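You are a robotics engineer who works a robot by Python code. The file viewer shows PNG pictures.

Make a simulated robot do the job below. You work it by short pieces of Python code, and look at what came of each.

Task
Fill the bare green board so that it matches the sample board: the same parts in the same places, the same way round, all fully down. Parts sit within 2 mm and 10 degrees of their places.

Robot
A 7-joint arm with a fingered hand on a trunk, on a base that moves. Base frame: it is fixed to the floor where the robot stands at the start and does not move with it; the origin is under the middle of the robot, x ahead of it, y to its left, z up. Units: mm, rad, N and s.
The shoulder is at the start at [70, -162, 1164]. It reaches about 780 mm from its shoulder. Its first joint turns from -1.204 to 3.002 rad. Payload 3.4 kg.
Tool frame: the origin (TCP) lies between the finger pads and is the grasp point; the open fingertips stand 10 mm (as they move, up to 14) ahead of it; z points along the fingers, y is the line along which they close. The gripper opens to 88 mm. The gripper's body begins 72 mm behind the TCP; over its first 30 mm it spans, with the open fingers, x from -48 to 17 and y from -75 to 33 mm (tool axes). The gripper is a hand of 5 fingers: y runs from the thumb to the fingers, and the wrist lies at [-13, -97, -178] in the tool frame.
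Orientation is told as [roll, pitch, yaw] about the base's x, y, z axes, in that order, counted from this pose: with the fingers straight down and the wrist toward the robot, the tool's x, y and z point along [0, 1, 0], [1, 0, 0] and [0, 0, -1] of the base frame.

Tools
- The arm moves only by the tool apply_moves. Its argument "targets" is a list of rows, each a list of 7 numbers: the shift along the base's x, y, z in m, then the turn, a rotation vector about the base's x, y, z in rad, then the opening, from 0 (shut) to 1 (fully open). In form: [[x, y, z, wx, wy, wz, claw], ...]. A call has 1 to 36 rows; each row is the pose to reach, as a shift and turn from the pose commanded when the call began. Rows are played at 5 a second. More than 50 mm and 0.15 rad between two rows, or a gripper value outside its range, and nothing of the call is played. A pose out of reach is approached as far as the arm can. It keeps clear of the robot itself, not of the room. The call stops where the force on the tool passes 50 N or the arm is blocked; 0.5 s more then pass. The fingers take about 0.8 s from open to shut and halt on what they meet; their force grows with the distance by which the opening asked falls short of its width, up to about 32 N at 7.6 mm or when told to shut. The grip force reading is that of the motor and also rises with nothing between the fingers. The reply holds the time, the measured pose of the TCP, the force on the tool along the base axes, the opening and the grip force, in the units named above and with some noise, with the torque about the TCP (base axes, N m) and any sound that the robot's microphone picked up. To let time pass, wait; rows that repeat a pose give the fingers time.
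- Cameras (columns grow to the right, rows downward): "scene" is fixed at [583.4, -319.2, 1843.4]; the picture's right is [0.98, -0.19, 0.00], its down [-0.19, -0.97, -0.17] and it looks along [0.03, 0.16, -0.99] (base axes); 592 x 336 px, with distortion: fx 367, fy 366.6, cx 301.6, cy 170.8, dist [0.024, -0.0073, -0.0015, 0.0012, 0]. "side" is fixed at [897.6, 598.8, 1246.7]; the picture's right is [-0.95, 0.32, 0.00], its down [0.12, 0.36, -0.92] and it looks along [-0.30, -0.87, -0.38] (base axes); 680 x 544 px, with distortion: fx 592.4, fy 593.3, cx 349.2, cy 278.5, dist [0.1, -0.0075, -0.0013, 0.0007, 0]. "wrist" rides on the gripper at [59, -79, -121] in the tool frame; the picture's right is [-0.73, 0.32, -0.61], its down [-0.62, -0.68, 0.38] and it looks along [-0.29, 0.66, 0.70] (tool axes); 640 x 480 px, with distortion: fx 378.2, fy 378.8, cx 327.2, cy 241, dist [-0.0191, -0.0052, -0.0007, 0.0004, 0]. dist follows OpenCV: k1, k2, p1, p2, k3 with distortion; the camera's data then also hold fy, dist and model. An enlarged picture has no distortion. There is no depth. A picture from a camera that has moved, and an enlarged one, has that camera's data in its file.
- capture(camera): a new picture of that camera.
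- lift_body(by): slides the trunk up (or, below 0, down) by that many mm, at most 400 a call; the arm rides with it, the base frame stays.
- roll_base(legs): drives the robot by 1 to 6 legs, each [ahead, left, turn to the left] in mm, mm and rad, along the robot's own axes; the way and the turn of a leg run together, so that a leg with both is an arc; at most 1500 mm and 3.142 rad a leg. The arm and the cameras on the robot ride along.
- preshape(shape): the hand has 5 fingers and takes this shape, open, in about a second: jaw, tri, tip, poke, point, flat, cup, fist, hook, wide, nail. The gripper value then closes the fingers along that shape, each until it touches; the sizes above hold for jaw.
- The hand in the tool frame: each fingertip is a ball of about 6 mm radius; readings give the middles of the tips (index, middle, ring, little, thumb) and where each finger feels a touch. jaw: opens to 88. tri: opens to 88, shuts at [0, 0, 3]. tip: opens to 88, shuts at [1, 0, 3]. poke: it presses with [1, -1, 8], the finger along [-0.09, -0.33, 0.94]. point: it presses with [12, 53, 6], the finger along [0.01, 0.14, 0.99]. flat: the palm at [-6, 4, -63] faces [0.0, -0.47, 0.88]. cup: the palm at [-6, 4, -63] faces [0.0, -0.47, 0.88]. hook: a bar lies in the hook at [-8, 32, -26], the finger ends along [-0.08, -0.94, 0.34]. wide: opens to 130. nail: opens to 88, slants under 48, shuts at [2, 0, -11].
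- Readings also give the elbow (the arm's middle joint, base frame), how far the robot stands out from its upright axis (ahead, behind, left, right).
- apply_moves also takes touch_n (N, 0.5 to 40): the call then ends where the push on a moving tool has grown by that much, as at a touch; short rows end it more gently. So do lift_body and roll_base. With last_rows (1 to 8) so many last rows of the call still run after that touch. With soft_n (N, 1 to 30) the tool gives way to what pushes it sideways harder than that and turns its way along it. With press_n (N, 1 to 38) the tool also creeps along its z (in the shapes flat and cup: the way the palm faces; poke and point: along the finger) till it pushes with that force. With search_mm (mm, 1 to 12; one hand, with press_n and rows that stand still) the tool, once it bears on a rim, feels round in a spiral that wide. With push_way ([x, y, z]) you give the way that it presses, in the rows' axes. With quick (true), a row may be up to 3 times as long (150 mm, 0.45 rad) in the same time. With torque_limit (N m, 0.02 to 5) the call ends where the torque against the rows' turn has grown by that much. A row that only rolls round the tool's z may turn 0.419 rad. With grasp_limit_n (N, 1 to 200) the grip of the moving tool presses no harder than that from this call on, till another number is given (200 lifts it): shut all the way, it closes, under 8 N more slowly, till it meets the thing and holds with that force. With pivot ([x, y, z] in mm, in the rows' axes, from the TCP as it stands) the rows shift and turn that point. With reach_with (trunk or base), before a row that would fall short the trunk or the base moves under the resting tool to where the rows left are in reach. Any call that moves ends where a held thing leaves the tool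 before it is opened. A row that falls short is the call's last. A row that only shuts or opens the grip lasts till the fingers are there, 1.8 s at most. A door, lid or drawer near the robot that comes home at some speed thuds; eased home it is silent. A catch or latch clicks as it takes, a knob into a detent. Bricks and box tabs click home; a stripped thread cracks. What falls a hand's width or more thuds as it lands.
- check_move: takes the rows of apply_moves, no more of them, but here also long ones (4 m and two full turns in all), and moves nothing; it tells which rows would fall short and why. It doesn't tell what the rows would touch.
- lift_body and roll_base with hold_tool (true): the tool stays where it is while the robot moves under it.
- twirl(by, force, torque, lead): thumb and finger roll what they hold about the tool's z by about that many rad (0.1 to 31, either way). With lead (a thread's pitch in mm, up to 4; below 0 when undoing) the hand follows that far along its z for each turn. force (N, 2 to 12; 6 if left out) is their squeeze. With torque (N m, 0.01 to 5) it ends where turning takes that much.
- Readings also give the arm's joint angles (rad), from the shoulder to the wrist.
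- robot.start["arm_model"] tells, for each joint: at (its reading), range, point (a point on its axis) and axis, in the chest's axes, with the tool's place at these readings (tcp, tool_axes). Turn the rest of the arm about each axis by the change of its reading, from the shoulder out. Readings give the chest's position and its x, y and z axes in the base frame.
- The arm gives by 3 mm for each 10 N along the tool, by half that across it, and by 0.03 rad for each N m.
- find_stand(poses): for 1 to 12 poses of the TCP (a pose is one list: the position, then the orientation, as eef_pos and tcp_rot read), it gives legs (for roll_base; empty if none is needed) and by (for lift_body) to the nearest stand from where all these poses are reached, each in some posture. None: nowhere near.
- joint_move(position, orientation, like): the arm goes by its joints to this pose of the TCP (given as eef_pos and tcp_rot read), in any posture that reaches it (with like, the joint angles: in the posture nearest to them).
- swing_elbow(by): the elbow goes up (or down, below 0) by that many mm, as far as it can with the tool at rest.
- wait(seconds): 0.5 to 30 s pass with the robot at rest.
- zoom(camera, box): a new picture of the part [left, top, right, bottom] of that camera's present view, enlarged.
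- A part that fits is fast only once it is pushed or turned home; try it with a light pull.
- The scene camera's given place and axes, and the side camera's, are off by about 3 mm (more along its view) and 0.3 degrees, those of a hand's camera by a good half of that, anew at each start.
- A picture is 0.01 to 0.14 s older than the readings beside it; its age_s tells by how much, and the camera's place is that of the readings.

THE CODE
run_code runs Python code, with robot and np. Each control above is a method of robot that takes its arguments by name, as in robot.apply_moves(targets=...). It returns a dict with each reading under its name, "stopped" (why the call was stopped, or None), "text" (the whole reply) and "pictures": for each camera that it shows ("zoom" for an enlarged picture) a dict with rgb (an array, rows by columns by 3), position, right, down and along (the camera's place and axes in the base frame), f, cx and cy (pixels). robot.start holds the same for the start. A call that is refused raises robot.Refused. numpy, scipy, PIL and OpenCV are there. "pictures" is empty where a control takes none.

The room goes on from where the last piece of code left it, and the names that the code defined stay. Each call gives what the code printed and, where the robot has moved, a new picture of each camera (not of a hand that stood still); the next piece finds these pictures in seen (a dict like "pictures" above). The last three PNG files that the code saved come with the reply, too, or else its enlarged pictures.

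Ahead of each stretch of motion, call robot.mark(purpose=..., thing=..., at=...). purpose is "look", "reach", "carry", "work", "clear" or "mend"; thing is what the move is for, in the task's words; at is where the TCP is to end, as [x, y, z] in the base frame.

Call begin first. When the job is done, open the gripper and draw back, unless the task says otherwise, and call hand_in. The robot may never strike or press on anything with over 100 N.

Request:
begin()

```text
The code runs in /workdir/runs/start0.
time_s: 0.0
eef_pos: [393.5, -231.4, 1051.3]
tcp_rot: [0.001, 0.002, -0.003]
ft_force: [-0.3, 0.6, -0.7]
moment: [0.02, -0.01, 0.01]
opening: 87.7
grasp_force: 0.1
shape: jaw
fingertips: [[5.1, 49.2, 2.3], [-8.9, 49.6, 2.7], [-23.3, 50.2, -0.2], [-36.3, 48.3, -16.1], [0.0, -50.1, 0.7]]
joint angles: [1.827, 1.374, -1.538, 2.456, 1.251, -1.414, 1.108]
elbow: [153.7, -459.7, 1184.7]
trunk travel left (down, up): [-650.0, 290.0]
robot x, y, heading: [-0.5, 1.2, 0.001]
stands out: [457.0, 261.0, 261.0, 524.0]
chest position: [-0.2, -1.2, 1163.2]
chest axes: [[1.0, 0.0, -0.0002], [0.0, 1.0, 0.0021], [0.0002, -0.0021, 1.0]]
at 0 s; pictures: scene, wrist, side
```

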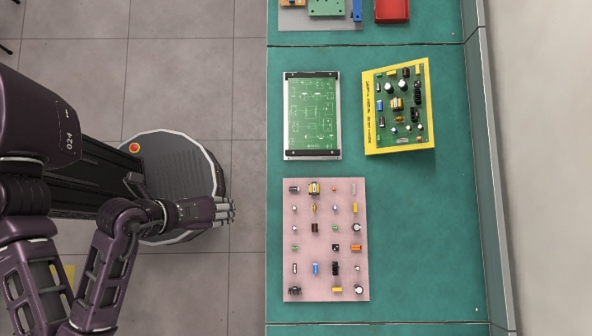

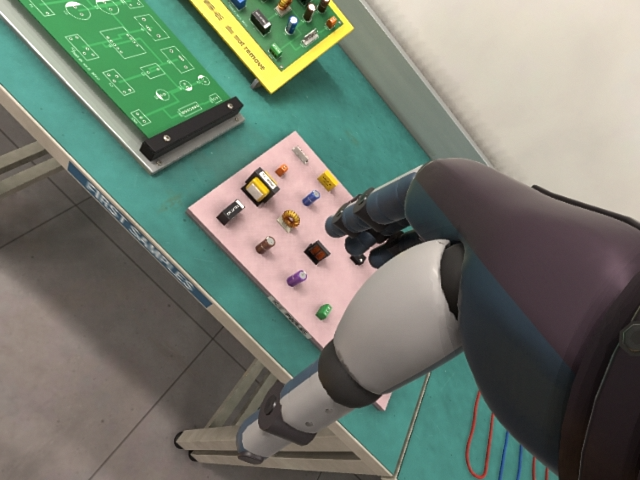

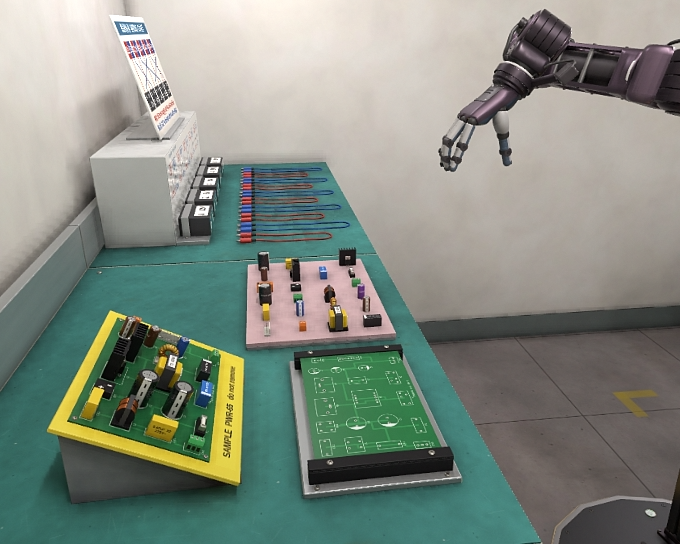

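```python
import cv2, os
from PIL import Image
print(robot.start.keys())
print(robot.start['arm_model'])
for k,v in robot.start['pictures'].items():
    print(k,{a:b for a,b in v.items() if a!='rgb'})
def save(p,name):
    Image.fromarray(np.asarray(p['rgb'] if isinstance(p,dict) else p).astype(np.uint8)).save(name)
Z={}
def zoom(cam,box,name):
    r=robot.zoom(camera=cam,box=box); p=r['pictures']['zoom']; Z[name]=p; save(p,name+'.png')
    print(name,p['rgb'].shape,{a:b for a,b in p.items() if a!='rgb'})
    return p
zoom('scene',[350,50,450,165],'s_sample')
zoom('scene',[265,60,365,170],'s_board')
zoom('scene',[265,170,385,310],'s_foam')
```

```text
dict_keys(['stopped', 'text', 'time_s', 'eef_pos', 'tcp_rot', 'ft_force', 'moment', 'opening', 'grasp_force', 'shape', 'fingertips', 'joint angles', 'elbow', 'trunk travel left (down, up)', 'robot x, y, heading', 'stands out', 'chest position', 'chest axes', 'pictures', 'arm_model'])
{'at': [1.82771, 1.37357, -1.53729, 2.45603, 1.25105, -1.41337, 1.10811], 'range': [[-1.15192, 2.96706], [-0.40143, 2.56563], [-2.56563, 2.56563], [0.03491, 2.51327], [-2.86234, 2.86234], [-1.41372, 1.41372], [-3.00197, 3.00197]], 'point': [[69.8, -92.6, 0.2], [69.8, -159.2, 0.4], [87.3, -250.1, 5.2], [155.1, -456.5, 24.4], [216.7, -396.1, 43.1], [296.2, -239.3, 67.6], [329.3, -239.4, 23.6]], 'axis': [[0.0, -1.0, 0.0021], [0.2543, -0.0021, -0.9671], [0.1895, -0.9805, 0.0519], [-0.286, -0.0045, 0.9582], [0.4479, 0.8834, 0.1379], [0.7143, -0.4463, 0.5391], [0.6013, -0.0027, -0.799]], 'slides': [False, False, False, False, False, False, False], 'tcp': [393.0, -227.2, -110.4], 'tool_axes': [[0.0016, 1.0, -0.0022], [1.0, -0.0016, -0.0006], [-0.0006, -0.0021, -1.0]]}
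scene {'position': array([ 583.4, -319.2, 1843.4]), 'right': array([ 0.9815, -0.1917,  0.    ]), 'down': array([-0.1891, -0.9679, -0.1654]), 'along': array([ 0.0317,  0.1624, -0.9862]), 'f': 367.0, 'cx': 301.6, 'cy': 170.8, 'fy': 366.6, 'dist': array([ 0.024 , -0.0073, -0.0015,  0.0012,  0.    ]), 'model': 'radial', 'age_s': 0.074}
wrist {'position': array([ 314.9, -173.6, 1172.9]), 'right': array([ 0.3227, -0.7286,  0.6043]), 'down': array([-0.6829, -0.6212, -0.3844]), 'along': array([ 0.6554, -0.2886, -0.6979]), 'f': 378.2, 'cx': 327.2, 'cy': 241.0, 'fy': 378.8, 'dist': array([-0.0191, -0.0052, -0.0007,  0.0004,  0.    ]), 'model': 'radial', 'age_s': 0.045}
side {'position': array([ 897.6,  598.8, 1246.7]), 'right': array([-0.9462,  0.3235,  0.    ]), 'down': array([ 0.1235,  0.3611, -0.9243]), 'along': array([-0.2991, -0.8746, -0.3816]), 'f': 592.4, 'cx': 349.2, 'cy': 278.5, 'fy': 593.3, 'dist': array([ 0.1   , -0.0075, -0.0013,  0.0007,  0.    ]), 'model': 'radial', 'age_s': 0.056}
s_sample (335, 592, 3) {'position': array([ 583.4, -319.2, 1843.4]), 'right': array([ 0.9815, -0.1917,  0.    ]), 'down': array([-0.1891, -0.9679, -0.1654]), 'along': array([ 0.0317,  0.1624, -0.9862]), 'f': 1070.3, 'cx': 10.3, 'cy': 351.1, 'age_s': 0.074}
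s_board (335, 592, 3) {'position': array([ 583.4, -319.2, 1843.4]), 'right': array([ 0.9815, -0.1917,  0.    ]), 'down': array([-0.1891, -0.9679, -0.1654]), 'along': array([ 0.0317,  0.1624, -0.9862]), 'f': 1119.2, 'cx': 255.2, 'cy': 337.0, 'age_s': 0.074}
s_foam (335, 592, 3) {'position': array([ 583.4, -319.2, 1843.4]), 'right': array([ 0.9815, -0.1917,  0.    ]), 'down': array([-0.1891, -0.9679, -0.1654]), 'along': array([ 0.0317,  0.1624, -0.9862]), 'f': 877.4, 'cx': 240.2, 'cy': 1.8, 'age_s': 0.074}
at 0 s; pictures: s_sample.png, s_board.png, s_foam.png
```

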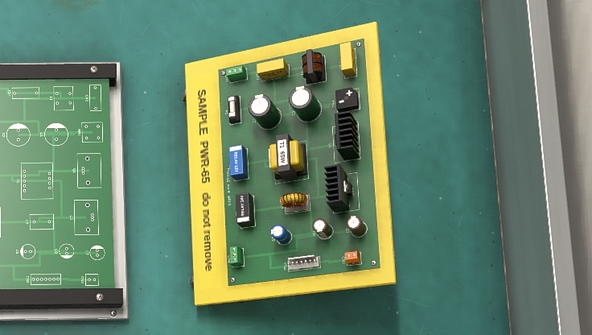

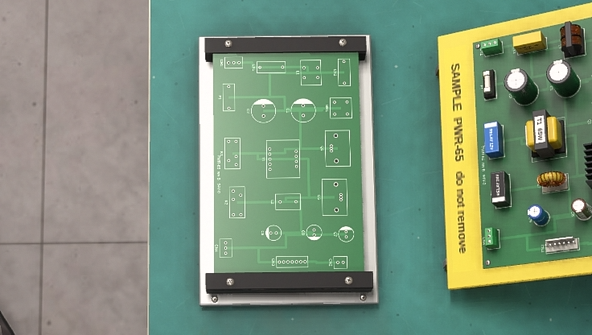

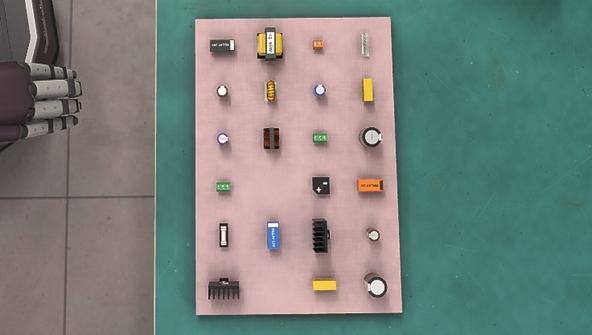

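```python
def mosaic(cam,box,S=6.0,W=None):
    # returns an undistorted pinhole mosaic with camera data
    p0=robot.start['pictures'][cam]; H_,W_=p0['rgb'].shape[:2]
    tw=W_/S; th=H_/S
    l,t,r,b=box
    nx=int(np.ceil((r-l)/(tw*0.9))); ny=int(np.ceil((b-t)/(th*0.9)))
    tiles=[]
    for j in range(ny):
        for i in range(nx):
            x0=l+(0 if nx==1 else i*(r-l-tw)/(nx-1)); y0=t+(0 if ny==1 else j*(b-t-th)/(ny-1))
            x0=min(max(x0,0),W_-tw); y0=min(max(y0,0),H_-th)
            tiles.append(robot.zoom(camera=cam,box=[x0,y0,x0+tw,y0+th])['pictures']['zoom'])
    f=np.median([q['f'] for q in tiles])
    xs=[];ys=[]
    for q in tiles:
        h,w=q['rgb'].shape[:2]
        xs+= [(0-q['cx'])/q['f']*f,(w-1-q['cx'])/q['f']*f]; ys+=[(0-q['cy'])/q['f']*f,(h-1-q['cy'])/q['f']*f]
    cx=-np.floor(min(xs)); cy=-np.floor(min(ys)); Wm=int(max(xs)+cx)+1; Hm=int(max(ys)+cy)+1
    acc=np.zeros((Hm,Wm,3)); wt=np.zeros((Hm,Wm))
    for q in tiles:
        s=f/q['f']; M=np.array([[s,0,cx-s*q['cx']],[0,s,cy-s*q['cy']]])
        h,w=q['rgb'].shape[:2]
        m=np.minimum.outer(np.minimum(np.arange(h),np.arange(h)[::-1]),np.minimum(np.arange(w),np.arange(w)[::-1])).astype(np.float32)
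        m=np.clip(m-1,0,20)
        acc+=cv2.warpAffine(q['rgb'].astype(np.float32),M,(Wm,Hm),flags=cv2.INTER_CUBIC)*cv2.warpAffine(m,M,(Wm,Hm))[...,None]
        wt+=cv2.warpAffine(m,M,(Wm,Hm))
    out=dict(tiles[0]); out.update(rgb=np.clip(acc/np.maximum(wt,1e-6)[...,None],0,255).astype(np.uint8),f=f,cx=cx,cy=cy)
    return out
MS=mosaic('scene',[270,50,450,170]); save(MS,'ms.png')
MF=mosaic('scene',[275,170,380,310]); save(MF,'mf.png')
print(MS['rgb'].shape,MS['f'],MS['cx'],MS['cy'],MF['rgb'].shape,MF['f'],MF['cx'],MF['cy'])
```

```text
(717, 1076, 3) 2194.2 191.0 721.0 (836, 630, 3) 2191.0 161.0 5.0
at 0 s; pictures: ms.png, mf.png
```

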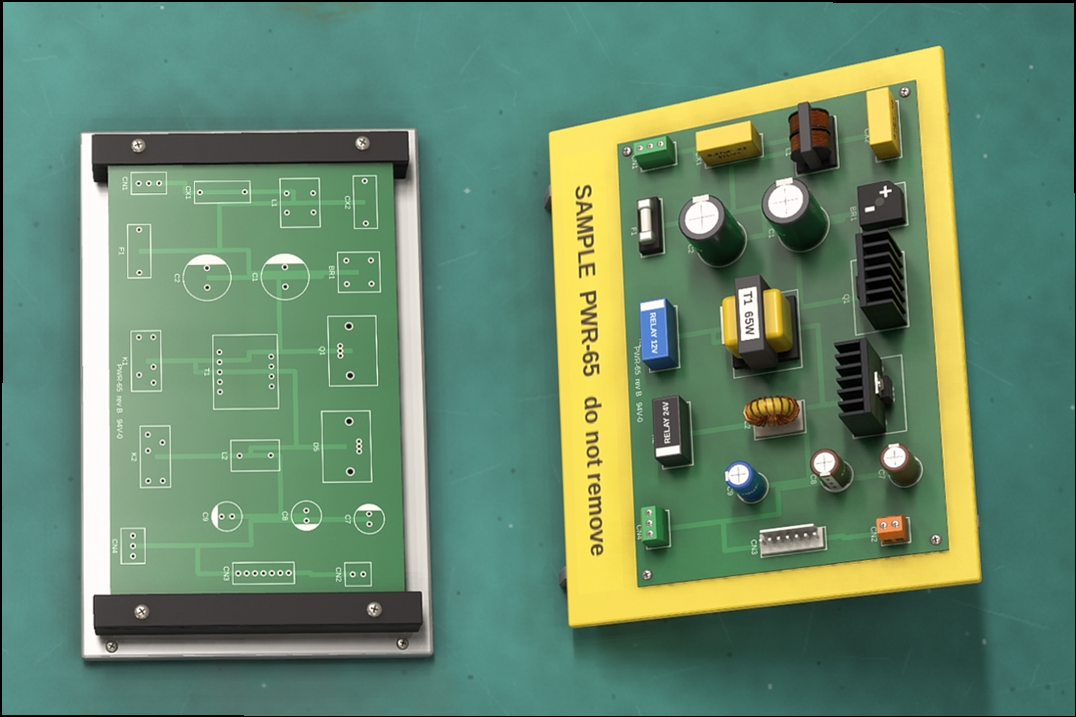

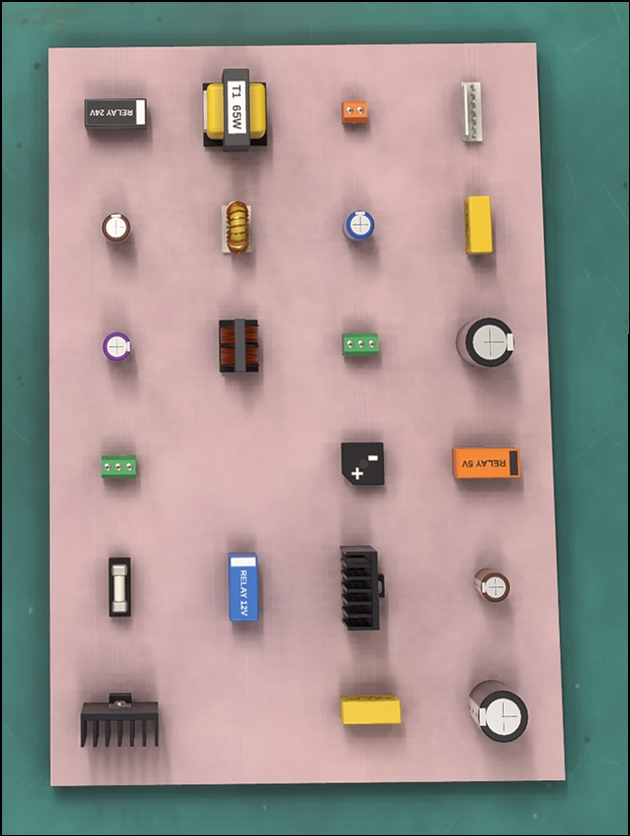

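```python
DS=mosaic('side',[45,300,255,490]); save(DS,'ds.png')
DB=mosaic('side',[280,335,470,505]); save(DB,'db.png')
DF=mosaic('side',[235,240,405,355]); save(DF,'df.png')
for q in (DS,DB,DF): print(q['rgb'].shape,q['f'],q['cx'],q['cy'])
```

```text
(1140, 1252, 3) 3604.1 1818.0 -128.0
(1016, 1142, 3) 3575.1 417.0 -337.0
(691, 1020, 3) 3563.6000000000004 685.0 232.0
at 0 s; pictures: ds.png, db.png, df.png
```

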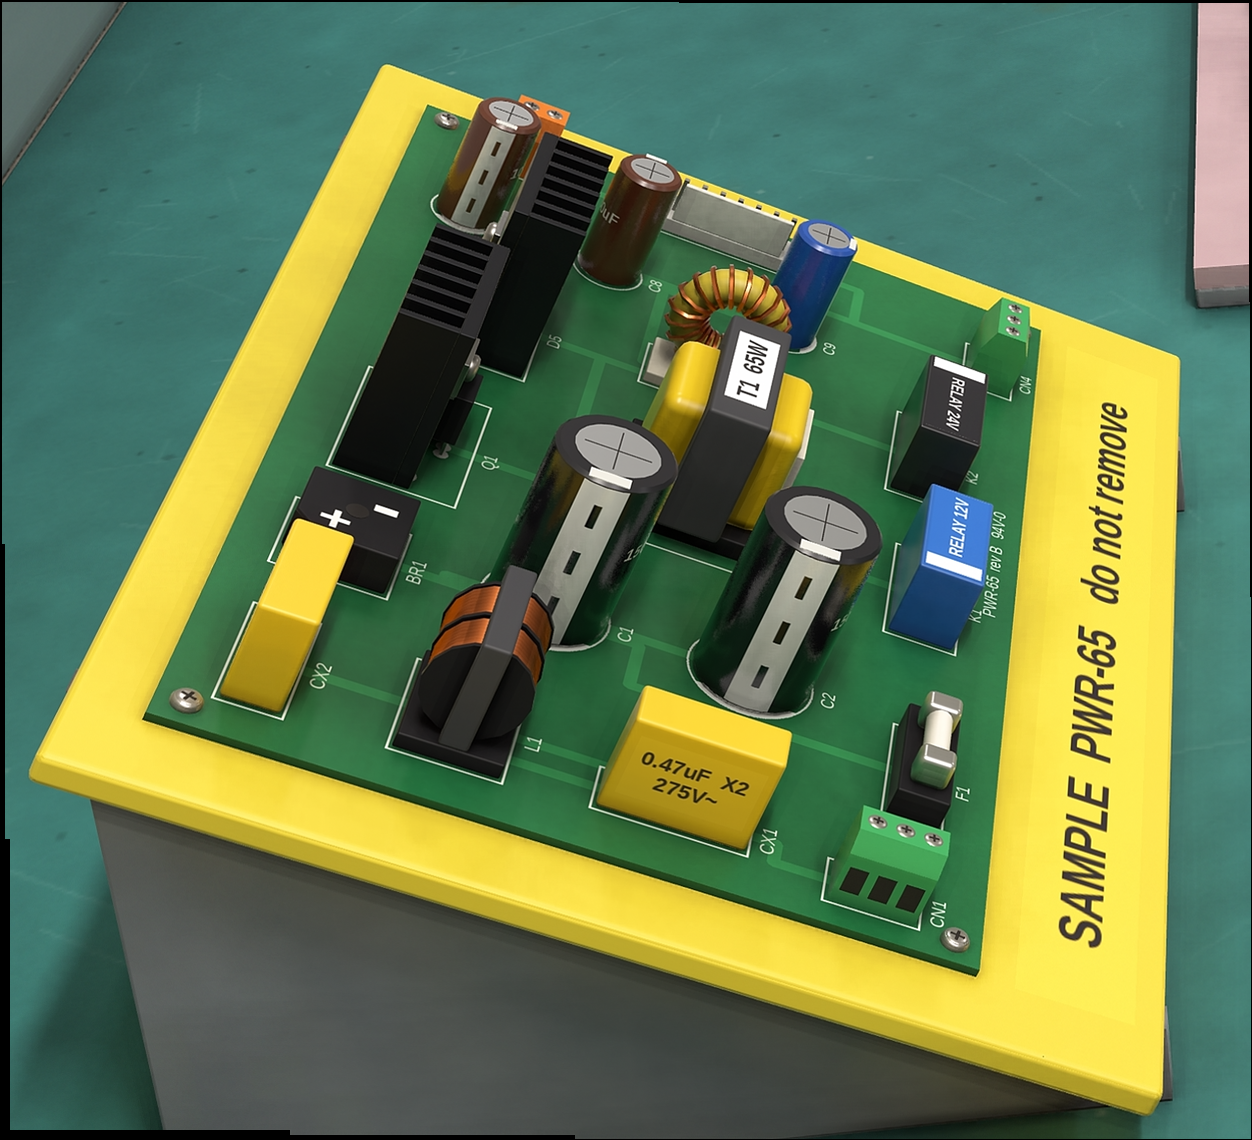

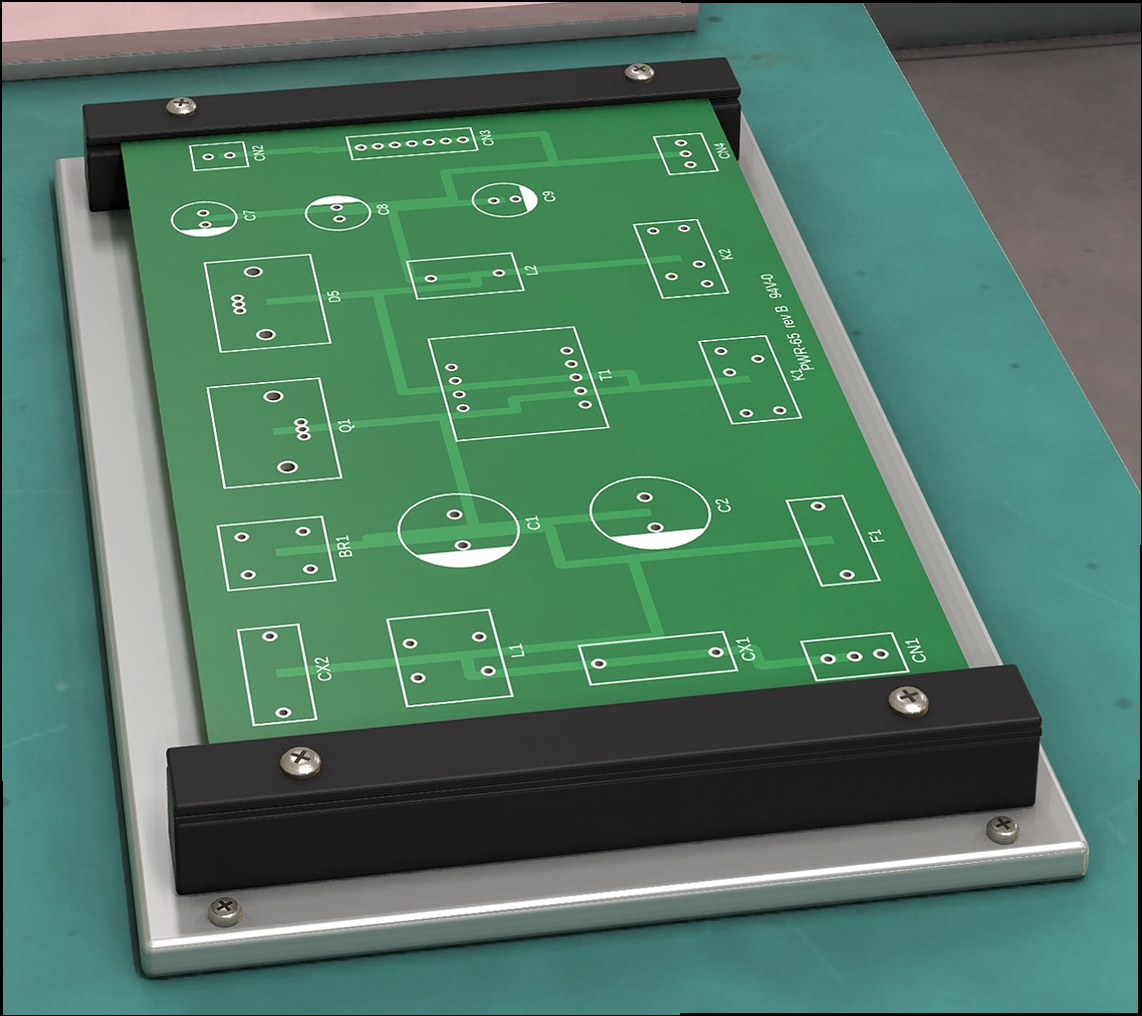

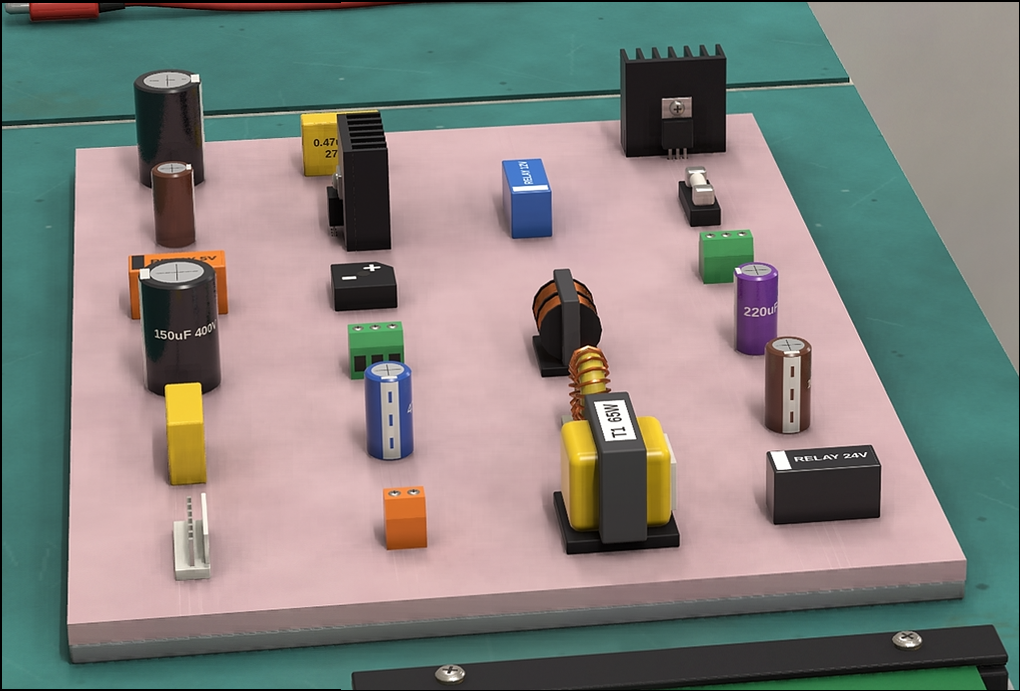

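```python
from scipy.spatial.transform import Rotation as Rot
from scipy.optimize import least_squares
def Rc(p):
    R=np.array([p['right'],p['down'],p['along']],float)
    U,_,Vt=np.linalg.svd(R); return U@Vt
def ray(p,uv):
    d=np.array([(uv[0]-p['cx'])/p['f'],(uv[1]-p['cy'])/p['f'],1.0]); d=Rc(p).T@d
    return np.array(p['position'],float),d/np.linalg.norm(d)
def proj(p,X):
    X=np.asarray(X,float); c=(X-p['position'])@Rc(p).T
    return np.stack([p['cx']+p['f']*c[...,0]/c[...,2],p['cy']+p['f']*c[...,1]/c[...,2]],-1)
def onz(p,uv,z):
    o,d=ray(p,uv); return o+d*(z-o[2])/d[2]
def tri(obs):
    A=np.zeros((3,3)); b=np.zeros(3)
    for p,uv in obs:
        o,d=ray(p,uv); M=np.eye(3)-np.outer(d,d); A+=M; b+=M@o
    X=np.linalg.solve(A,b)
    return X,[float(np.linalg.norm(np.cross(X-ray(p,uv)[0],ray(p,uv)[1]))) for p,uv in obs]
np.set_printoptions(precision=2,suppress=True,linewidth=160)
for n,a,b in [('F1a',(139,230),(847,574)),('CX2a',(365,181),(283,712)),('CN2',(363,574),(208,157)),('CN4',(133,556),(681,143))]:
    print(n,tri([(MS,a),(DB,b)]))
for n,a,b in [('f1',(49,48),(966,560)),('f2',(536,43),(68,624)),('f3',(565,779),(76,149)),('f4',(51,785),(752,113))]:
    print(n,tri([(MF,a),(DF,b)]))
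WB=mosaic('wrist',[0,0,260,180],S=4); save(WB,'wb.png')
WF=mosaic('wrist',[180,120,420,340],S=4); save(WF,'wf.png')
WS=mosaic('wrist',[170,0,370,120],S=6); save(WS,'ws.png')
```

```text
F1a (array([637.72,  91.88, 826.04]), [0.08807796914896801, 0.08807796914900116])
CX2a (array([751.2 ,  95.54, 825.95]), [0.14530002246306092, 0.14530002246303497])
CN2 (array([710.17, -97.88, 826.02]), [0.22034073880844593, 0.22034073880876592])
CN4 (array([604.42, -68.31, 826.13]), [0.1594863997208585, 0.15948639972063])
f1 (array([ 560.51, -159.74,  812.76]), [0.22105392443550348, 0.22105392443538507])
f2 (array([ 788.21, -201.67,  812.43]), [0.08903413010522201, 0.08903413010548397])
f3 (array([ 728.  , -531.39,  812.79]), [0.6922519271899539, 0.6922519271899068])
f4 (array([ 500.28, -489.53,  813.13]), [0.5853803808394114, 0.5853803808394465])
at 0 s; pictures: wb.png, wf.png, ws.png
```

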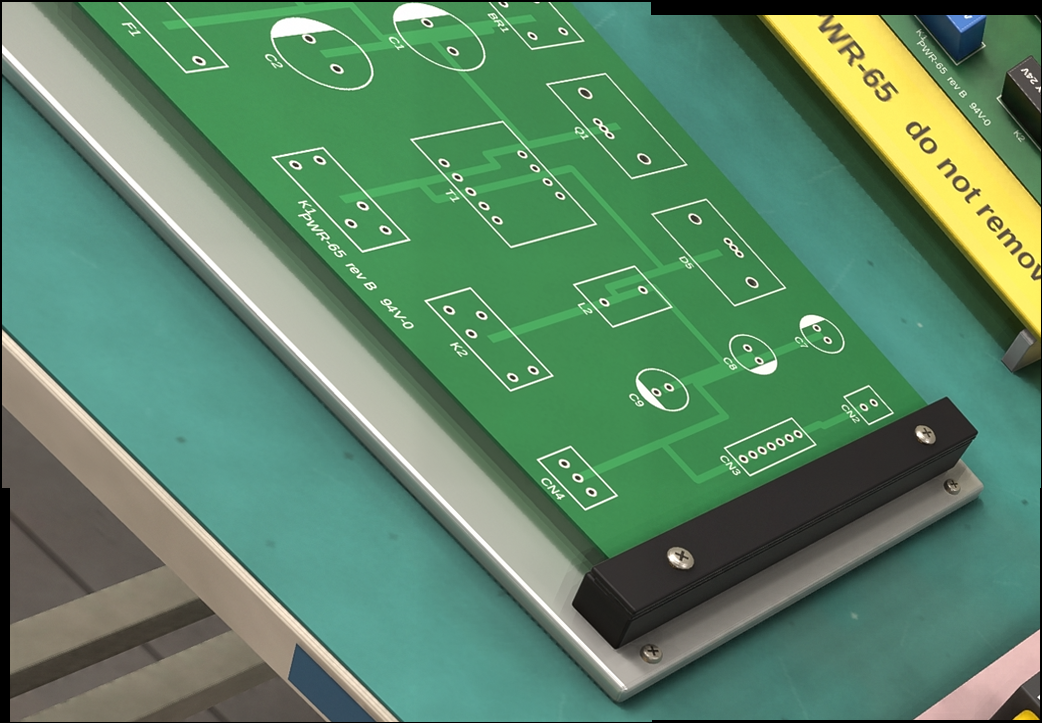

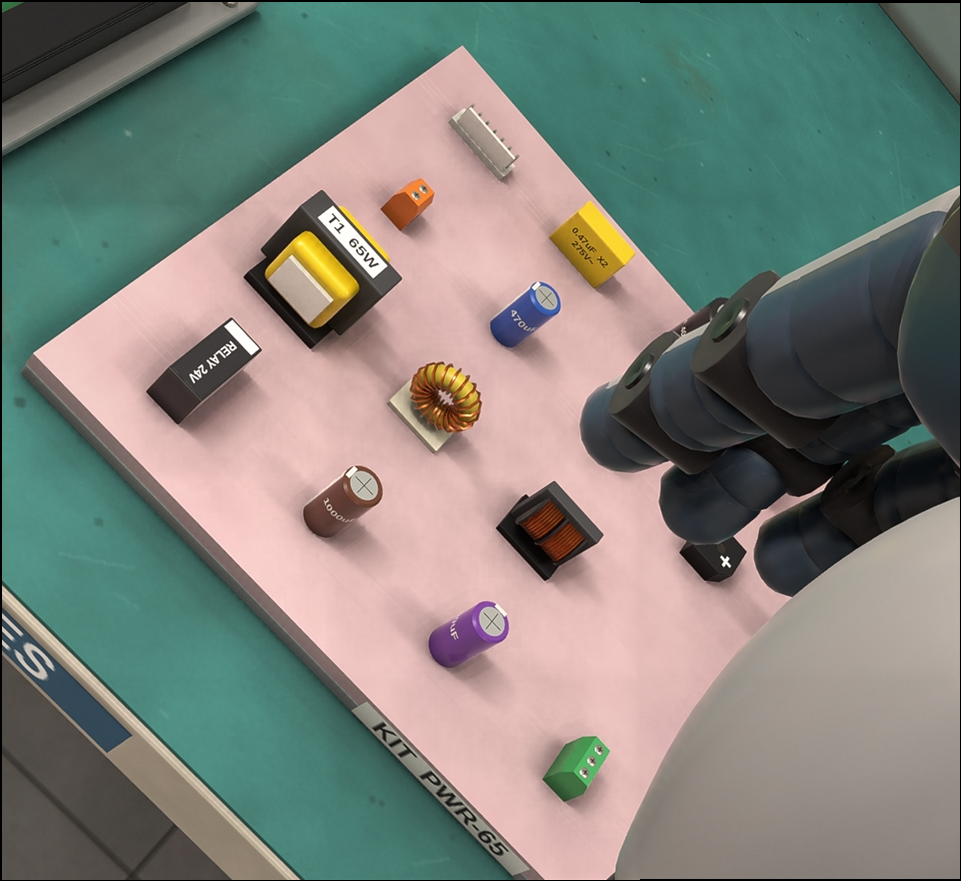

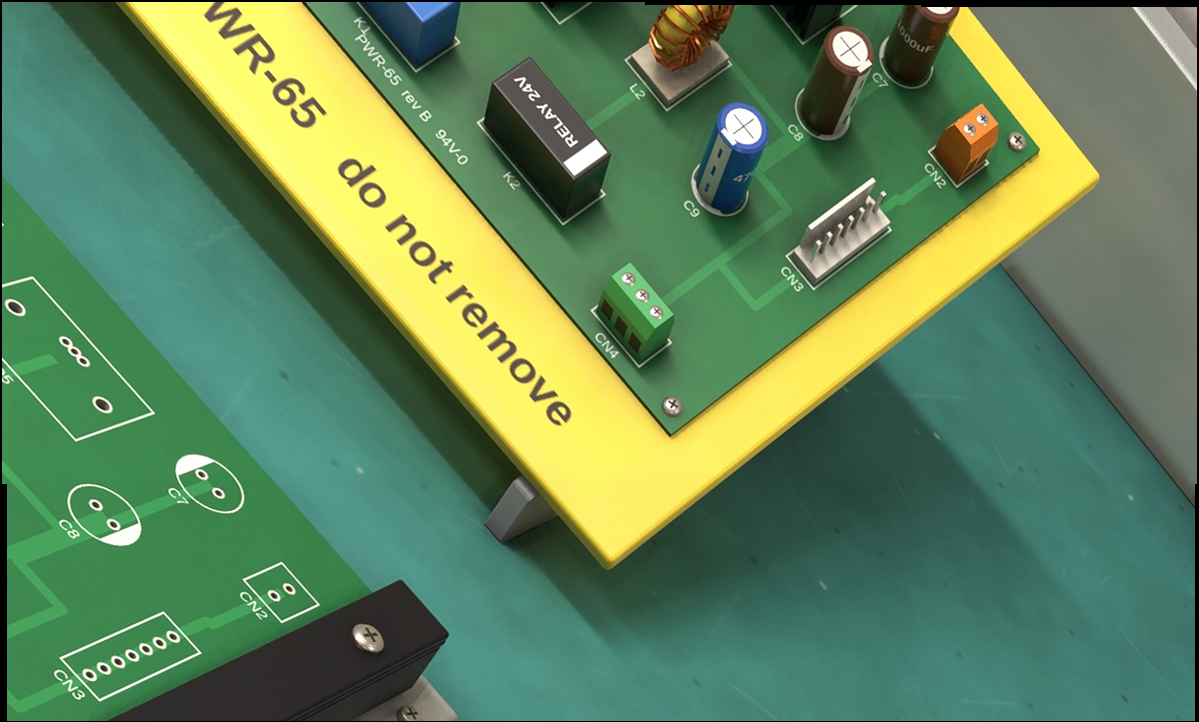

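```python
HD={ # holes in the side mosaic DB
'CN2':[(208,157),(230,155)],'CN3':[(361,147),(378,146),(395,145),(412,143),(429,142),(446,141),(463,139)],
'CN4':[(681,143),(686,153),(691,165)],'C7':[(203,213),(205,225)],'C8':[(337,207),(339,219)],'C9':[(494,201),(515,199)],
'D5':[(253,271),(266,335),(238,298),(239,304),(240,311)],'L2':[(431,279),(499,273)],
'K2':[(653,231),(684,228),(671,276),(699,264),(707,284)],
'Q1':[(273,396),(287,467),(301,422),(302,429),(304,436)],
'T1':[(451,367),(455,381),(459,394),(463,408),(567,351),(571,364),(576,377),(580,391),(585,404)],
'K1':[(721,351),(729,372),(758,359),(746,413),(779,410)],
'BR1':[(242,537),(303,531),(248,575),(310,569)],'C1':[(455,514),(463,545)],'C2':[(645,497),(655,527)],'F1':[(818,506),(847,574)],
'CX2':[(269,636),(283,712)],'L1':[(410,643),(479,636),(418,678),(488,671)],'CX1':[(599,664),(716,652)],'CN1':[(828,659),(854,656),(880,654)]}
def rectify(p,O,ex,ey,res,w,h):
    # picture of the plane through O; column = ex, row = -ey; centre at O
    u,v=np.meshgrid((np.arange(w)-(w-1)/2)*res,-(np.arange(h)-(h-1)/2)*res)
    X=np.asarray(O,float)+u[...,None]*np.asarray(ex,float)+v[...,None]*np.asarray(ey,float)
    uv=proj(p,X).astype(np.float32)
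    return cv2.remap(np.ascontiguousarray(p['rgb']),uv[...,0],uv[...,1],cv2.INTER_CUBIC)
def refine_hole(p,X,rad=1.3,search=1.2,ret=False):
    res=0.05; n=161
    im=rectify(p,X,[1,0,0],[0,1,0],res,n,n)[...,0].astype(np.float32)
    k=int(2*(rad+0.6)/res)//2*2+1; yy,xx=(np.mgrid[:k,:k]-(k-1)/2)*res; r=np.hypot(xx,yy)
    T=np.where(r<rad*0.62,0.1,np.where(r<rad,1.0,0.3)).astype(np.float32); T=cv2.GaussianBlur(T,(0,0),4)
    m=cv2.matchTemplate(im,T,cv2.TM_CCOEFF_NORMED); c=(m.shape[0]-1)/2
    yy,xx=(np.mgrid[:m.shape[0],:m.shape[1]]-c)*res; m2=np.where(np.hypot(xx,yy)<=search,m,-1)
    j,i=np.unravel_index(m2.argmax(),m.shape)
    Y=np.asarray(X,float)+[xx[j,i],-yy[j,i],0]
    return proj(p,Y),float(m[j,i]),Y
names=[];obsD=[];obsS=[];obsW=[]
print(tri([(MS,(139,272)),(DB,(818,506)),(WB,(199,61))]), onz(WB,(199,61),826),onz(DB,(818,506),826))
print(onz(WB,(874,403),826),onz(DB,(208,157),826))
for n,L in HD.items():
    for i,uv in enumerate(L):
        if n in('Q1','D5') and i>=2: continue
        rad=2.0 if n in('Q1','D5') else 1.4
        X=onz(DB,uv,826.0); a,sa,Y=refine_hole(DB,X,rad); b,sb,Y2=refine_hole(MS,Y,rad)
        names.append((n,i)); obsD.append(a); obsS.append(b)
        print(n,i,Y,round(sa,2),Y2-Y,round(sb,2))
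```

```text
(array([632.7 ,  70.8 , 824.55]), [1.1998387664840742, 1.6141759484914022, 2.2721473447431526]) [628.53  69.7  826.  ] [633.72  70.33 826.  ]
[705.11 -97.24 826.  ] [710.37 -98.01 826.  ]
CN2 0 [710.37 -98.31 826.  ] 0.89 [-0.45  0.65  0.  ] 0.91
CN2 1 [705.4  -97.39 826.  ] 0.9 [-0.45  0.65  0.  ] 0.92
CN3 0 [675.66 -90.96 826.  ] 0.87 [-0.45  0.7   0.  ] 0.93
CN3 1 [671.73 -90.21 826.  ] 0.89 [-0.45  0.65  0.  ] 0.93
CN3 2 [667.79 -89.52 826.  ] 0.9 [-0.45  0.7   0.  ] 0.94
CN3 3 [663.86 -88.81 826.  ] 0.91 [-0.45  0.7   0.  ] 0.94
CN3 4 [659.92 -88.07 826.  ] 0.92 [-0.45  0.7   0.  ] 0.94
CN3 5 [655.97 -87.37 826.  ] 0.9 [-0.45  0.75  0.  ] 0.94
CN3 6 [652.06 -86.66 826.  ] 0.91 [-0.45  0.8   0.  ] 0.93
CN4 0 [604.48 -68.86 826.  ] 0.89 [-0.35  0.85  0.  ] 0.93
CN4 1 [605.36 -63.96 826.  ] 0.9 [-0.35  0.85  0.  ] 0.93
CN4 2 [606.24 -59.02 826.  ] 0.9 [-0.3   0.85  0.  ] 0.93
C7 0 [718.16 -74.77 826.  ] 0.92 [-0.4  0.6  0. ] 0.92
C7 1 [719.02 -69.89 826.  ] 0.74 [-0.35  0.5   0.  ] 0.74
C8 0 [689.04 -67.34 826.  ] 0.78 [-0.35  0.6   0.  ] 0.77
C8 1 [689.93 -62.49 826.  ] 0.91 [-0.35  0.6   0.  ] 0.93
C9 0 [654.58 -58.63 826.  ] 0.9 [-0.35  0.7   0.  ] 0.94
C9 1 [649.74 -57.76 826.  ] 0.76 [-0.4  0.7  0. ] 0.8
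D5 0 [714.43 -47.62 826.  ] 0.85 [-0.35  0.5   0.  ] 0.9
D5 1 [718.86 -23.02 826.  ] 0.85 [-0.25  0.5   0.  ] 0.9
L2 0 [678.66 -32.49 826.  ] 0.91 [-0.35  0.6   0.  ] 0.94
L2 1 [663.88 -29.83 826.  ] 0.9 [-0.35  0.65  0.  ] 0.94
K2 0 [625.37 -35.02 826.  ] 0.9 [-0.35  0.7   0.  ] 0.94
K2 1 [618.45 -33.76 826.  ] 0.89 [-0.25  0.7   0.  ] 0.93
K2 2 [628.73 -16.31 826.  ] 0.9 [-0.3   0.65  0.  ] 0.94
K2 3 [621.15 -18.98 826.  ] 0.9 [-0.25  0.65  0.  ] 0.93
K2 4 [622.53 -11.11 826.  ] 0.89 [-0.2   0.65  0.  ] 0.93
Q1 0 [723.98  -0.5  826.  ] 0.83 [-0.2   0.35  0.  ] 0.9
Q1 1 [728.44  24.13 826.  ] 0.84 [-0.2   0.25  0.  ] 0.91
T1 0 [685.76   1.31 826.  ] 0.86 [-0.25  0.5   0.  ] 0.93
T1 1 [686.69   6.24 826.  ] 0.87 [-0.25  0.5   0.  ] 0.93
T1 2 [687.58  11.16 826.  ] 0.87 [-0.25  0.45  0.  ] 0.93
T1 3 [688.48  16.07 826.  ] 0.87 [-0.25  0.5   0.  ] 0.94
T1 4 [660.74   3.27 826.  ] 0.9 [-0.25  0.6   0.  ] 0.93
T1 5 [661.65   8.23 826.  ] 0.9 [-0.25  0.55  0.  ] 0.94
T1 6 [662.5   13.15 826.  ] 0.91 [-0.2  0.5  0. ] 0.94
T1 7 [663.42  18.08 826.  ] 0.91 [-0.2  0.5  0. ] 0.93
T1 8 [664.3   22.98 826.  ] 0.9 [-0.2   0.55  0.  ] 0.93
K1 0 [630.15  13.9  826.  ] 0.9 [-0.2   0.65  0.  ] 0.93
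K1 1 [631.58  21.79 826.  ] 0.9 [-0.2  0.6  0. ] 0.93
K1 2 [624.    19.12 826.  ] 0.9 [-0.2  0.6  0. ] 0.93
K1 3 [634.23  36.52 826.  ] 0.9 [-0.1  0.6  0. ] 0.93
K1 4 [627.35  37.78 826.  ] 0.9 [-0.1  0.6  0. ] 0.93
BR1 0 [743.6   43.17 826.  ] 0.94 [-0.15  0.25  0.  ] 0.92
BR1 1 [731.8   45.31 826.  ] 0.93 [-0.15  0.25  0.  ] 0.91
BR1 2 [745.76  55.   826.  ] 0.94 [-0.15  0.2   0.  ] 0.91
BR1 3 [733.98  57.15 826.  ] 0.93 [-0.15  0.2   0.  ] 0.92
C1 0 [702.15  49.69 826.  ] 0.88 [-0.15  0.3   0.  ] 0.86
C1 1 [703.9   59.47 826.  ] 0.76 [-0.1  0.3  0. ] 0.7
C2 0 [664.77  56.45 826.  ] 0.89 [-0.15  0.35  0.  ] 0.81
C2 1 [666.54  66.24 826.  ] 0.76 [-0.1   0.35  0.  ] 0.68
F1 0 [633.77  70.23 826.  ] 0.91 [-0.1   0.45  0.  ] 0.93
F1 1 [637.66  91.85 826.  ] 0.91 [0.   0.45 0.  ] 0.94
CX2 0 [747.15  74.04 826.  ] 0.94 [-0.1   0.25  0.  ] 0.92
CX2 1 [751.08  95.7  826.  ] 0.93 [-0.05  0.1   0.  ] 0.91
L1 0 [723.22  84.51 826.  ] 0.91 [-0.1  0.2  0. ] 0.92
L1 1 [710.37  86.77 826.  ] 0.91 [-0.05  0.35  0.  ] 0.93
L1 2 [724.97  94.32 826.  ] 0.91 [-0.05  0.2   0.  ] 0.91
L1 3 [712.14  96.63 826.  ] 0.91 [0.   0.25 0.  ] 0.93
CX1 0 [692.21 101.25 826.  ] 0.93 [-0.05  0.3   0.  ] 0.93
CX1 1 [670.55 105.17 826.  ] 0.92 [0.   0.35 0.  ] 0.94
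CN1 0 [651.79 113.65 826.  ] 0.92 [0.   0.35 0.  ] 0.93
CN1 1 [646.89 114.57 826.  ] 0.92 [0.  0.3 0. ] 0.93
CN1 2 [641.95 115.44 826.  ] 0.91 [0.   0.35 0.  ] 0.92
at 0 s; pictures: none, as the robot has not moved
```

```python
np.set_printoptions(precision=3,suppress=True,linewidth=160)
HW=np.array([onz(DB,uv,826.0) for uv in obsD])
# wrist observations
obsW=[]
for (n,i),X in zip(names,HW):
    X0=X+[-5.2,-0.2,0]; uv=proj(WB,X0)
    if 12<uv[0]<WB['rgb'].shape[1]-12 and 20<uv[1]<WB['rgb'].shape[0]-12:
        a,s,Y=refine_hole(WB,X0,2.0 if n in('Q1','D5') else 1.4,search=1.6); obsW.append(a if s>0.8 else None); print(n,i,Y-X,round(s,2))
    else: obsW.append(None)
for k in range(4):
    r=robot.capture(camera='wrist'); p=r['pictures']['wrist']; print(p['position'],p['right'],p['along'],[k for k in r.keys()] if k==0 else '')
print(r['text'])
```

```text
CN2 0 [-5.2  1.4  0. ] 0.89
CN2 1 [-5.1  1.3  0. ] 0.89
CN3 0 [-4.9   1.15  0.  ] 0.91
CN3 1 [-4.85  1.1   0.  ] 0.92
CN3 2 [-4.8  1.1  0. ] 0.91
CN3 3 [-4.75  1.05  0.  ] 0.92
CN3 4 [-4.7  1.   0. ] 0.91
CN3 5 [-4.65  1.    0.  ] 0.92
CN3 6 [-4.65  1.    0.  ] 0.92
CN4 0 [-4.25  0.65  0.  ] 0.92
CN4 1 [-4.25  0.65  0.  ] 0.93
CN4 2 [-4.3  0.6  0. ] 0.92
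C7 0 [-5.35  1.15  0.  ] 0.89
C7 1 [-5.4  1.1  0. ] 0.7
C8 0 [-5.05  0.95  0.  ] 0.72
C8 1 [-5.15  0.9   0.  ] 0.9
C9 0 [-4.8   0.75  0.  ] 0.91
C9 1 [-4.75  0.75  0.  ] 0.77
D5 0 [-5.45  0.85  0.  ] 0.94
D5 1 [-5.55  0.7   0.  ] 0.93
L2 0 [-5.2   0.65  0.  ] 0.91
L2 1 [-5.   0.6  0. ] 0.91
K2 0 [-4.65  0.5   0.  ] 0.91
K2 1 [-4.55  0.4   0.  ] 0.91
K2 2 [-4.7   0.35  0.  ] 0.92
K2 3 [-4.65  0.3   0.  ] 0.92
K2 4 [-4.65  0.25  0.  ] 0.92
Q1 0 [-5.75  0.45  0.  ] 0.94
Q1 1 [-5.9   0.25  0.  ] 0.94
T1 0 [-5.4   0.35  0.  ] 0.88
T1 1 [-5.45  0.3   0.  ] 0.87
T1 2 [-5.45  0.25  0.  ] 0.88
T1 3 [-5.5   0.25  0.  ] 0.88
T1 4 [-5.15  0.3   0.  ] 0.92
T1 5 [-5.15  0.25  0.  ] 0.91
T1 6 [-5.15  0.2   0.  ] 0.92
T1 7 [-5.2   0.15  0.  ] 0.92
T1 8 [-5.25  0.15  0.  ] 0.92
K1 0 [-4.85  0.15  0.  ] 0.91
K1 1 [-4.9   0.05  0.  ] 0.91
K1 2 [-4.85  0.05  0.  ] 0.92
K1 3 [-5.  0.  0.] 0.91
K1 4 [-4.9  -0.05  0.  ] 0.92
BR1 0 [-6.15  0.15  0.  ] 0.91
BR1 1 [-6.05  0.1   0.  ] 0.91
C1 0 [-5.75  0.    0.  ] 0.93
C1 1 [-5.8  -0.05  0.  ] 0.79
C2 0 [-5.4  -0.15  0.  ] 0.93
C2 1 [-5.45 -0.2   0.  ] 0.77
F1 0 [-5.15 -0.35  0.  ] 0.93
[ 314.9 -173.6 1172.9] [ 0.323 -0.729  0.604] [ 0.655 -0.289 -0.698] ['stopped', 'text', 'taken', 'pictures']
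[ 314.9 -173.6 1172.9] [ 0.323 -0.729  0.604] [ 0.655 -0.289 -0.698] 
[ 314.9 -173.6 1172.9] [ 0.323 -0.729  0.604] [ 0.655 -0.289 -0.698] 
[ 314.9 -173.6 1172.9] [ 0.323 -0.729  0.604] [ 0.655 -0.289 -0.698] 
taken
at 0 s; pictures: none, as the robot has not moved
```

```python
def corr(p,c):
    q=dict(p); R=Rot.from_rotvec(c[3:]).as_matrix()@Rc(p).T
    q['position']=np.array(p['position'])+c[:3]; q['right'],q['down'],q['along']=R.T; return q
def crop(p,uv,half=20,s=10,marks=()):
    x,y=uv; M=np.array([[s,0,s*(half-x)],[0,s,s*(half-y)]],float)
    im=cv2.warpAffine(p['rgb'],M,(2*half*s,2*half*s),flags=cv2.INTER_CUBIC)
    cv2.drawMarker(im,(half*s,half*s),(255,0,0),cv2.MARKER_CROSS,14,1)
    return im
fc=[[(MF,(49,48)),(DF,(966,560)),(WF,(34,355))],[(MF,(536,43)),(DF,(68,624)),(WF,(463,46))],[(MF,(565,779)),(DF,(76,149))],[(MF,(51,785)),(DF,(752,113))]]
ims=[crop(p,uv,10,10) for o in fc for p,uv in o]
save(np.vstack([np.hstack(ims[:5]),np.hstack(ims[5:])]),'a.png')
```

```text
at 0 s; pictures: a.png
```

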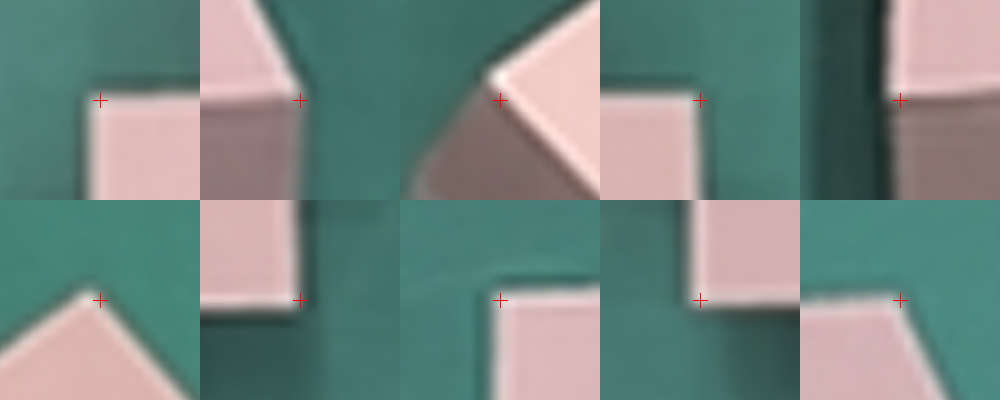

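```python
fc=[[('S',MF,(48.0,47.4)),('D',DF,(966.2,559.2)),('W',WF,(32.6,352.5))],[('S',MF,(535.9,42.2)),('D',DF,(67.2,623.8)),('W',WF,(462.3,44.8))],[('S',MF,(564.9,779.8)),('D',DF,(75.5,148.0))],[('S',MF,(50.2,785.8)),('D',DF,(751.5,112.5))]]
N=len(names)
wgt=np.array([0.3 if (n,i) in [('C7',1),('C8',0),('C9',1),('C1',1),('C2',1)] else 1 for n,i in names])
def res0(x):
    cS,cD,cW=x[:6],x[6:12],x[12:18]; zb,zf=x[18:20]; F=x[20:28].reshape(4,2); Hh=np.c_[x[28:].reshape(N,2),np.full(N,zb)]
    cc={'S':cS,'D':cD,'W':cW}; r=[]
    r+=list(((proj(corr(MS,cS),Hh)-obsS)*wgt[:,None]).ravel()/0.2); r+=list(((proj(corr(DB,cD),Hh)-obsD)*wgt[:,None]).ravel()/0.25)
    pw=proj(corr(WB,cW),Hh)
    for k in range(N):
        if obsW[k] is not None: r+=list((pw[k]-obsW[k])/0.3)
    for k in range(4):
        for c,p,uv in fc[k]: r+=list((proj(corr(p,cc[c]),[*F[k],zf])-uv)/0.5)
    for c,s,a in((cS,2.5,0.004),(cD,2.5,0.004),(cW,1.3,0.002)): r+=list(c[:3]/s)+list(c[3:]/a)
    # scale: known pitches
    idx=lambda n,i:names.index((n,i))
    for n,i,j,d in(('D5',0,1,25),('Q1',0,1,25),('F1',0,1,22),('CX2',0,1,22),('CX1',0,1,22),('CN3',0,6,24),('T1',4,8,20)):
        r.append((np.linalg.norm(Hh[idx(n,i)]-Hh[idx(n,j)])-d)/0.06)
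    return np.array(r)
x0=np.r_[np.zeros(18),826,812.7,[560.5,-159.7,788.2,-201.7,728,-531.4,500.3,-489.5],HW[:,:2].ravel()]
s=least_squares(res0,x0,x_scale=np.r_[[1,1,1,1e-3,1e-3,1e-3]*3,np.ones(len(x0)-18)])
x=s.x; print(x[:18].reshape(3,6)*[1,1,1,1e3,1e3,1e3],x[18:20],x[20:28].reshape(4,2),np.sqrt(np.mean(s.fun**2)),s.fun[-7:]*0.06)
cov=np.linalg.inv(s.jac.T@s.jac); print(np.sqrt(np.diag(cov))[18:32])
cS,cD,cW=x[:6],x[6:12],x[12:18]; ZB,ZF=x[18:20]; FC=x[20:28].reshape(4,2); HW=np.c_[x[28:].reshape(N,2),np.full(N,ZB)]
print([np.linalg.norm(FC[i]-FC[(i+1)%4]) for i in range(4)],[np.degrees(np.arctan2(*(FC[(i+1)%4]-FC[i])[::-1])) for i in range(4)])
for n,i,j in(('D5',0,1),('Q1',0,1),('F1',0,1),('CX2',0,1),('CX1',1,0),('CN3',6,0),('T1',4,8)):
    d=HW[names.index((n,j))]-HW[names.index((n,i))]; print(n,np.degrees(np.arctan2(d[1],d[0])))
```

```text
[[ 1.061 -1.684 -0.853  1.274  0.374  4.333]
 [-1.788  1.131 -0.592  0.89  -0.077  1.683]
 [ 0.197  0.15   0.391 -0.291 -2.75  -2.619]] [824.627 811.16 ] [[ 559.814 -159.736]
 [ 788.13  -200.685]
 [ 728.81  -531.432]
 [ 500.574 -490.444]] 0.24561813069471172 [ 0.006  0.001 -0.002 -0.01   0.013 -0.004  0.003]
[1.252 1.271 1.108 1.101 1.193 1.204 1.336 1.347 1.266 1.272 1.136 1.136 1.134 1.134]
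[np.float64(231.95903690543182), np.float64(336.0249668429237), np.float64(231.88694943181466), np.float64(335.9719573343491)] [np.float64(-10.167993252392026), np.float64(-100.16803778397536), np.float64(169.8189069974043), np.float64(79.84425685202197)]
D5 79.87519165372223
Q1 79.86396644732349
F1 79.90563786898119
CX2 79.81003324733588
CX1 -10.169015360405941
CN3 -10.209203034293681
T1 79.85813826727805
at 0 s; pictures: none, as the robot has not moved
```

```python
TH=np.radians(-10.16); EU=np.array([np.cos(TH),np.sin(TH),0]); EV=np.array([-np.sin(TH),np.cos(TH),0]); EZ=np.array([0,0,1.])
O=np.array([680.,10.,0])
def T2W(t):
    t=np.asarray(t,float); return O+t[...,0:1]*EU+t[...,1:2]*EV+t[...,2:3]*EZ
def W2T(X):
    X=np.asarray(X,float)-O; return np.stack([X@EU,X@EV,X[...,2]],-1)
MSc,MFc,DBc,DFc,DSc,WBc,WFc,WSc=corr(MS,cS),corr(MF,cS),corr(DB,cD),corr(DF,cD),corr(DS,cD),corr(WB,cW),corr(WF,cW),corr(WS,cW)
HT={}
for (n,i),X in zip(names,HW): HT.setdefault(n,[]).append(W2T(X)[:2])
for n in HT: HT[n]=np.array(HT[n]); print(n,HT[n].mean(0).round(2),(HT[n]-HT[n].mean(0)).round(1).tolist())
print(W2T(np.c_[FC,[ZF]*4]))
im=rectify(DBc,T2W([0,0,ZB]),EU,EV,0.2,901,1251).copy()
for k in range(-80,81,20): cv2.putText(im,str(k),(450+k*5-10,12),0,0.4,(255,255,0)); cv2.line(im,(450+k*5,14),(450+k*5,24),(255,255,0))
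for k in range(-120,121,20): cv2.putText(im,str(k),(0,625-k*5),0,0.4,(255,255,0))
save(im,'a.png')
# outlines
def outline(n,c,guess=None):
    im=rectify(DBc,T2W([*c,ZB]),EU,EV,0.1,501,501)[...,0].astype(float)
    return im
```

```text
CN2 [  45.67 -100.39] [[2.5, 0.0], [-2.5, -0.0]]
CN3 [  0.7  -99.38] [[12.0, 0.0], [8.0, -0.0], [4.0, 0.0], [0.0, -0.0], [-4.0, -0.0], [-8.0, -0.0], [-12.0, 0.0]]
CN4 [-61.29 -85.35] [[0.0, -5.0], [0.0, -0.0], [-0.0, 5.0]]
C7 [ 51.66 -73.43] [[0.0, -2.5], [-0.0, 2.5]]
C8 [ 21.69 -71.33] [[-0.0, -2.5], [0.0, 2.5]]
C9 [-16.27 -71.38] [[2.5, 0.0], [-2.5, -0.0]]
D5 [ 43.15 -37.39] [[0.0, -12.5], [-0.0, 12.5]]
L2 [ -2.29 -41.37] [[7.5, 0.0], [-7.5, -0.0]]
K2 [-51.   -41.97] [[4.2, -11.4], [-2.8, -11.4], [4.2, 7.6], [-2.8, 3.6], [-2.8, 11.6]]
Q1 [44.17 10.62] [[0.0, -12.5], [-0.0, 12.5]]
T1 [-7.67  0.62] [[13.9, -7.5], [13.9, -2.5], [13.9, 2.5], [13.9, 7.5], [-11.1, -10.0], [-11.1, -5.0], [-11.1, -0.0], [-11.1, 5.0], [-11.1, 10.0]]
K1 [-53.59   7.21] [[2.8, -11.6], [2.8, -3.6], [-4.2, -7.6], [2.8, 11.4], [-4.2, 11.4]]
BR1 [49.7  50.58] [[6.0, -6.0], [-6.0, -6.0], [6.0, 6.0], [-6.0, 6.0]]
C1 [13.7  48.56] [[0.0, -5.0], [-0.0, 5.0]]
C2 [-24.3   48.55] [[0.0, -5.0], [-0.0, 5.0]]
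F1 [-57.3  62.6] [[0.0, -11.0], [-0.0, 11.0]]
CX2 [53.69 86.58] [[-0.0, -11.0], [0.0, 11.0]]
L1 [21.71 86.58] [[6.5, -5.0], [-6.5, -5.0], [6.5, 5.0], [-6.5, 5.0]]
CX1 [-16.29  92.56] [[11.0, -0.0], [-11.0, 0.0]]
CN1 [-52.29  97.55] [[5.0, -0.0], [0.0, 0.0], [-5.0, -0.0]]
[[ -88.36  -188.275  811.16 ]
 [ 143.599 -188.307  811.16 ]
 [ 143.552 -524.332  811.16 ]
 [ -88.335 -524.247  811.16 ]]
at 0 s; pictures: a.png
```

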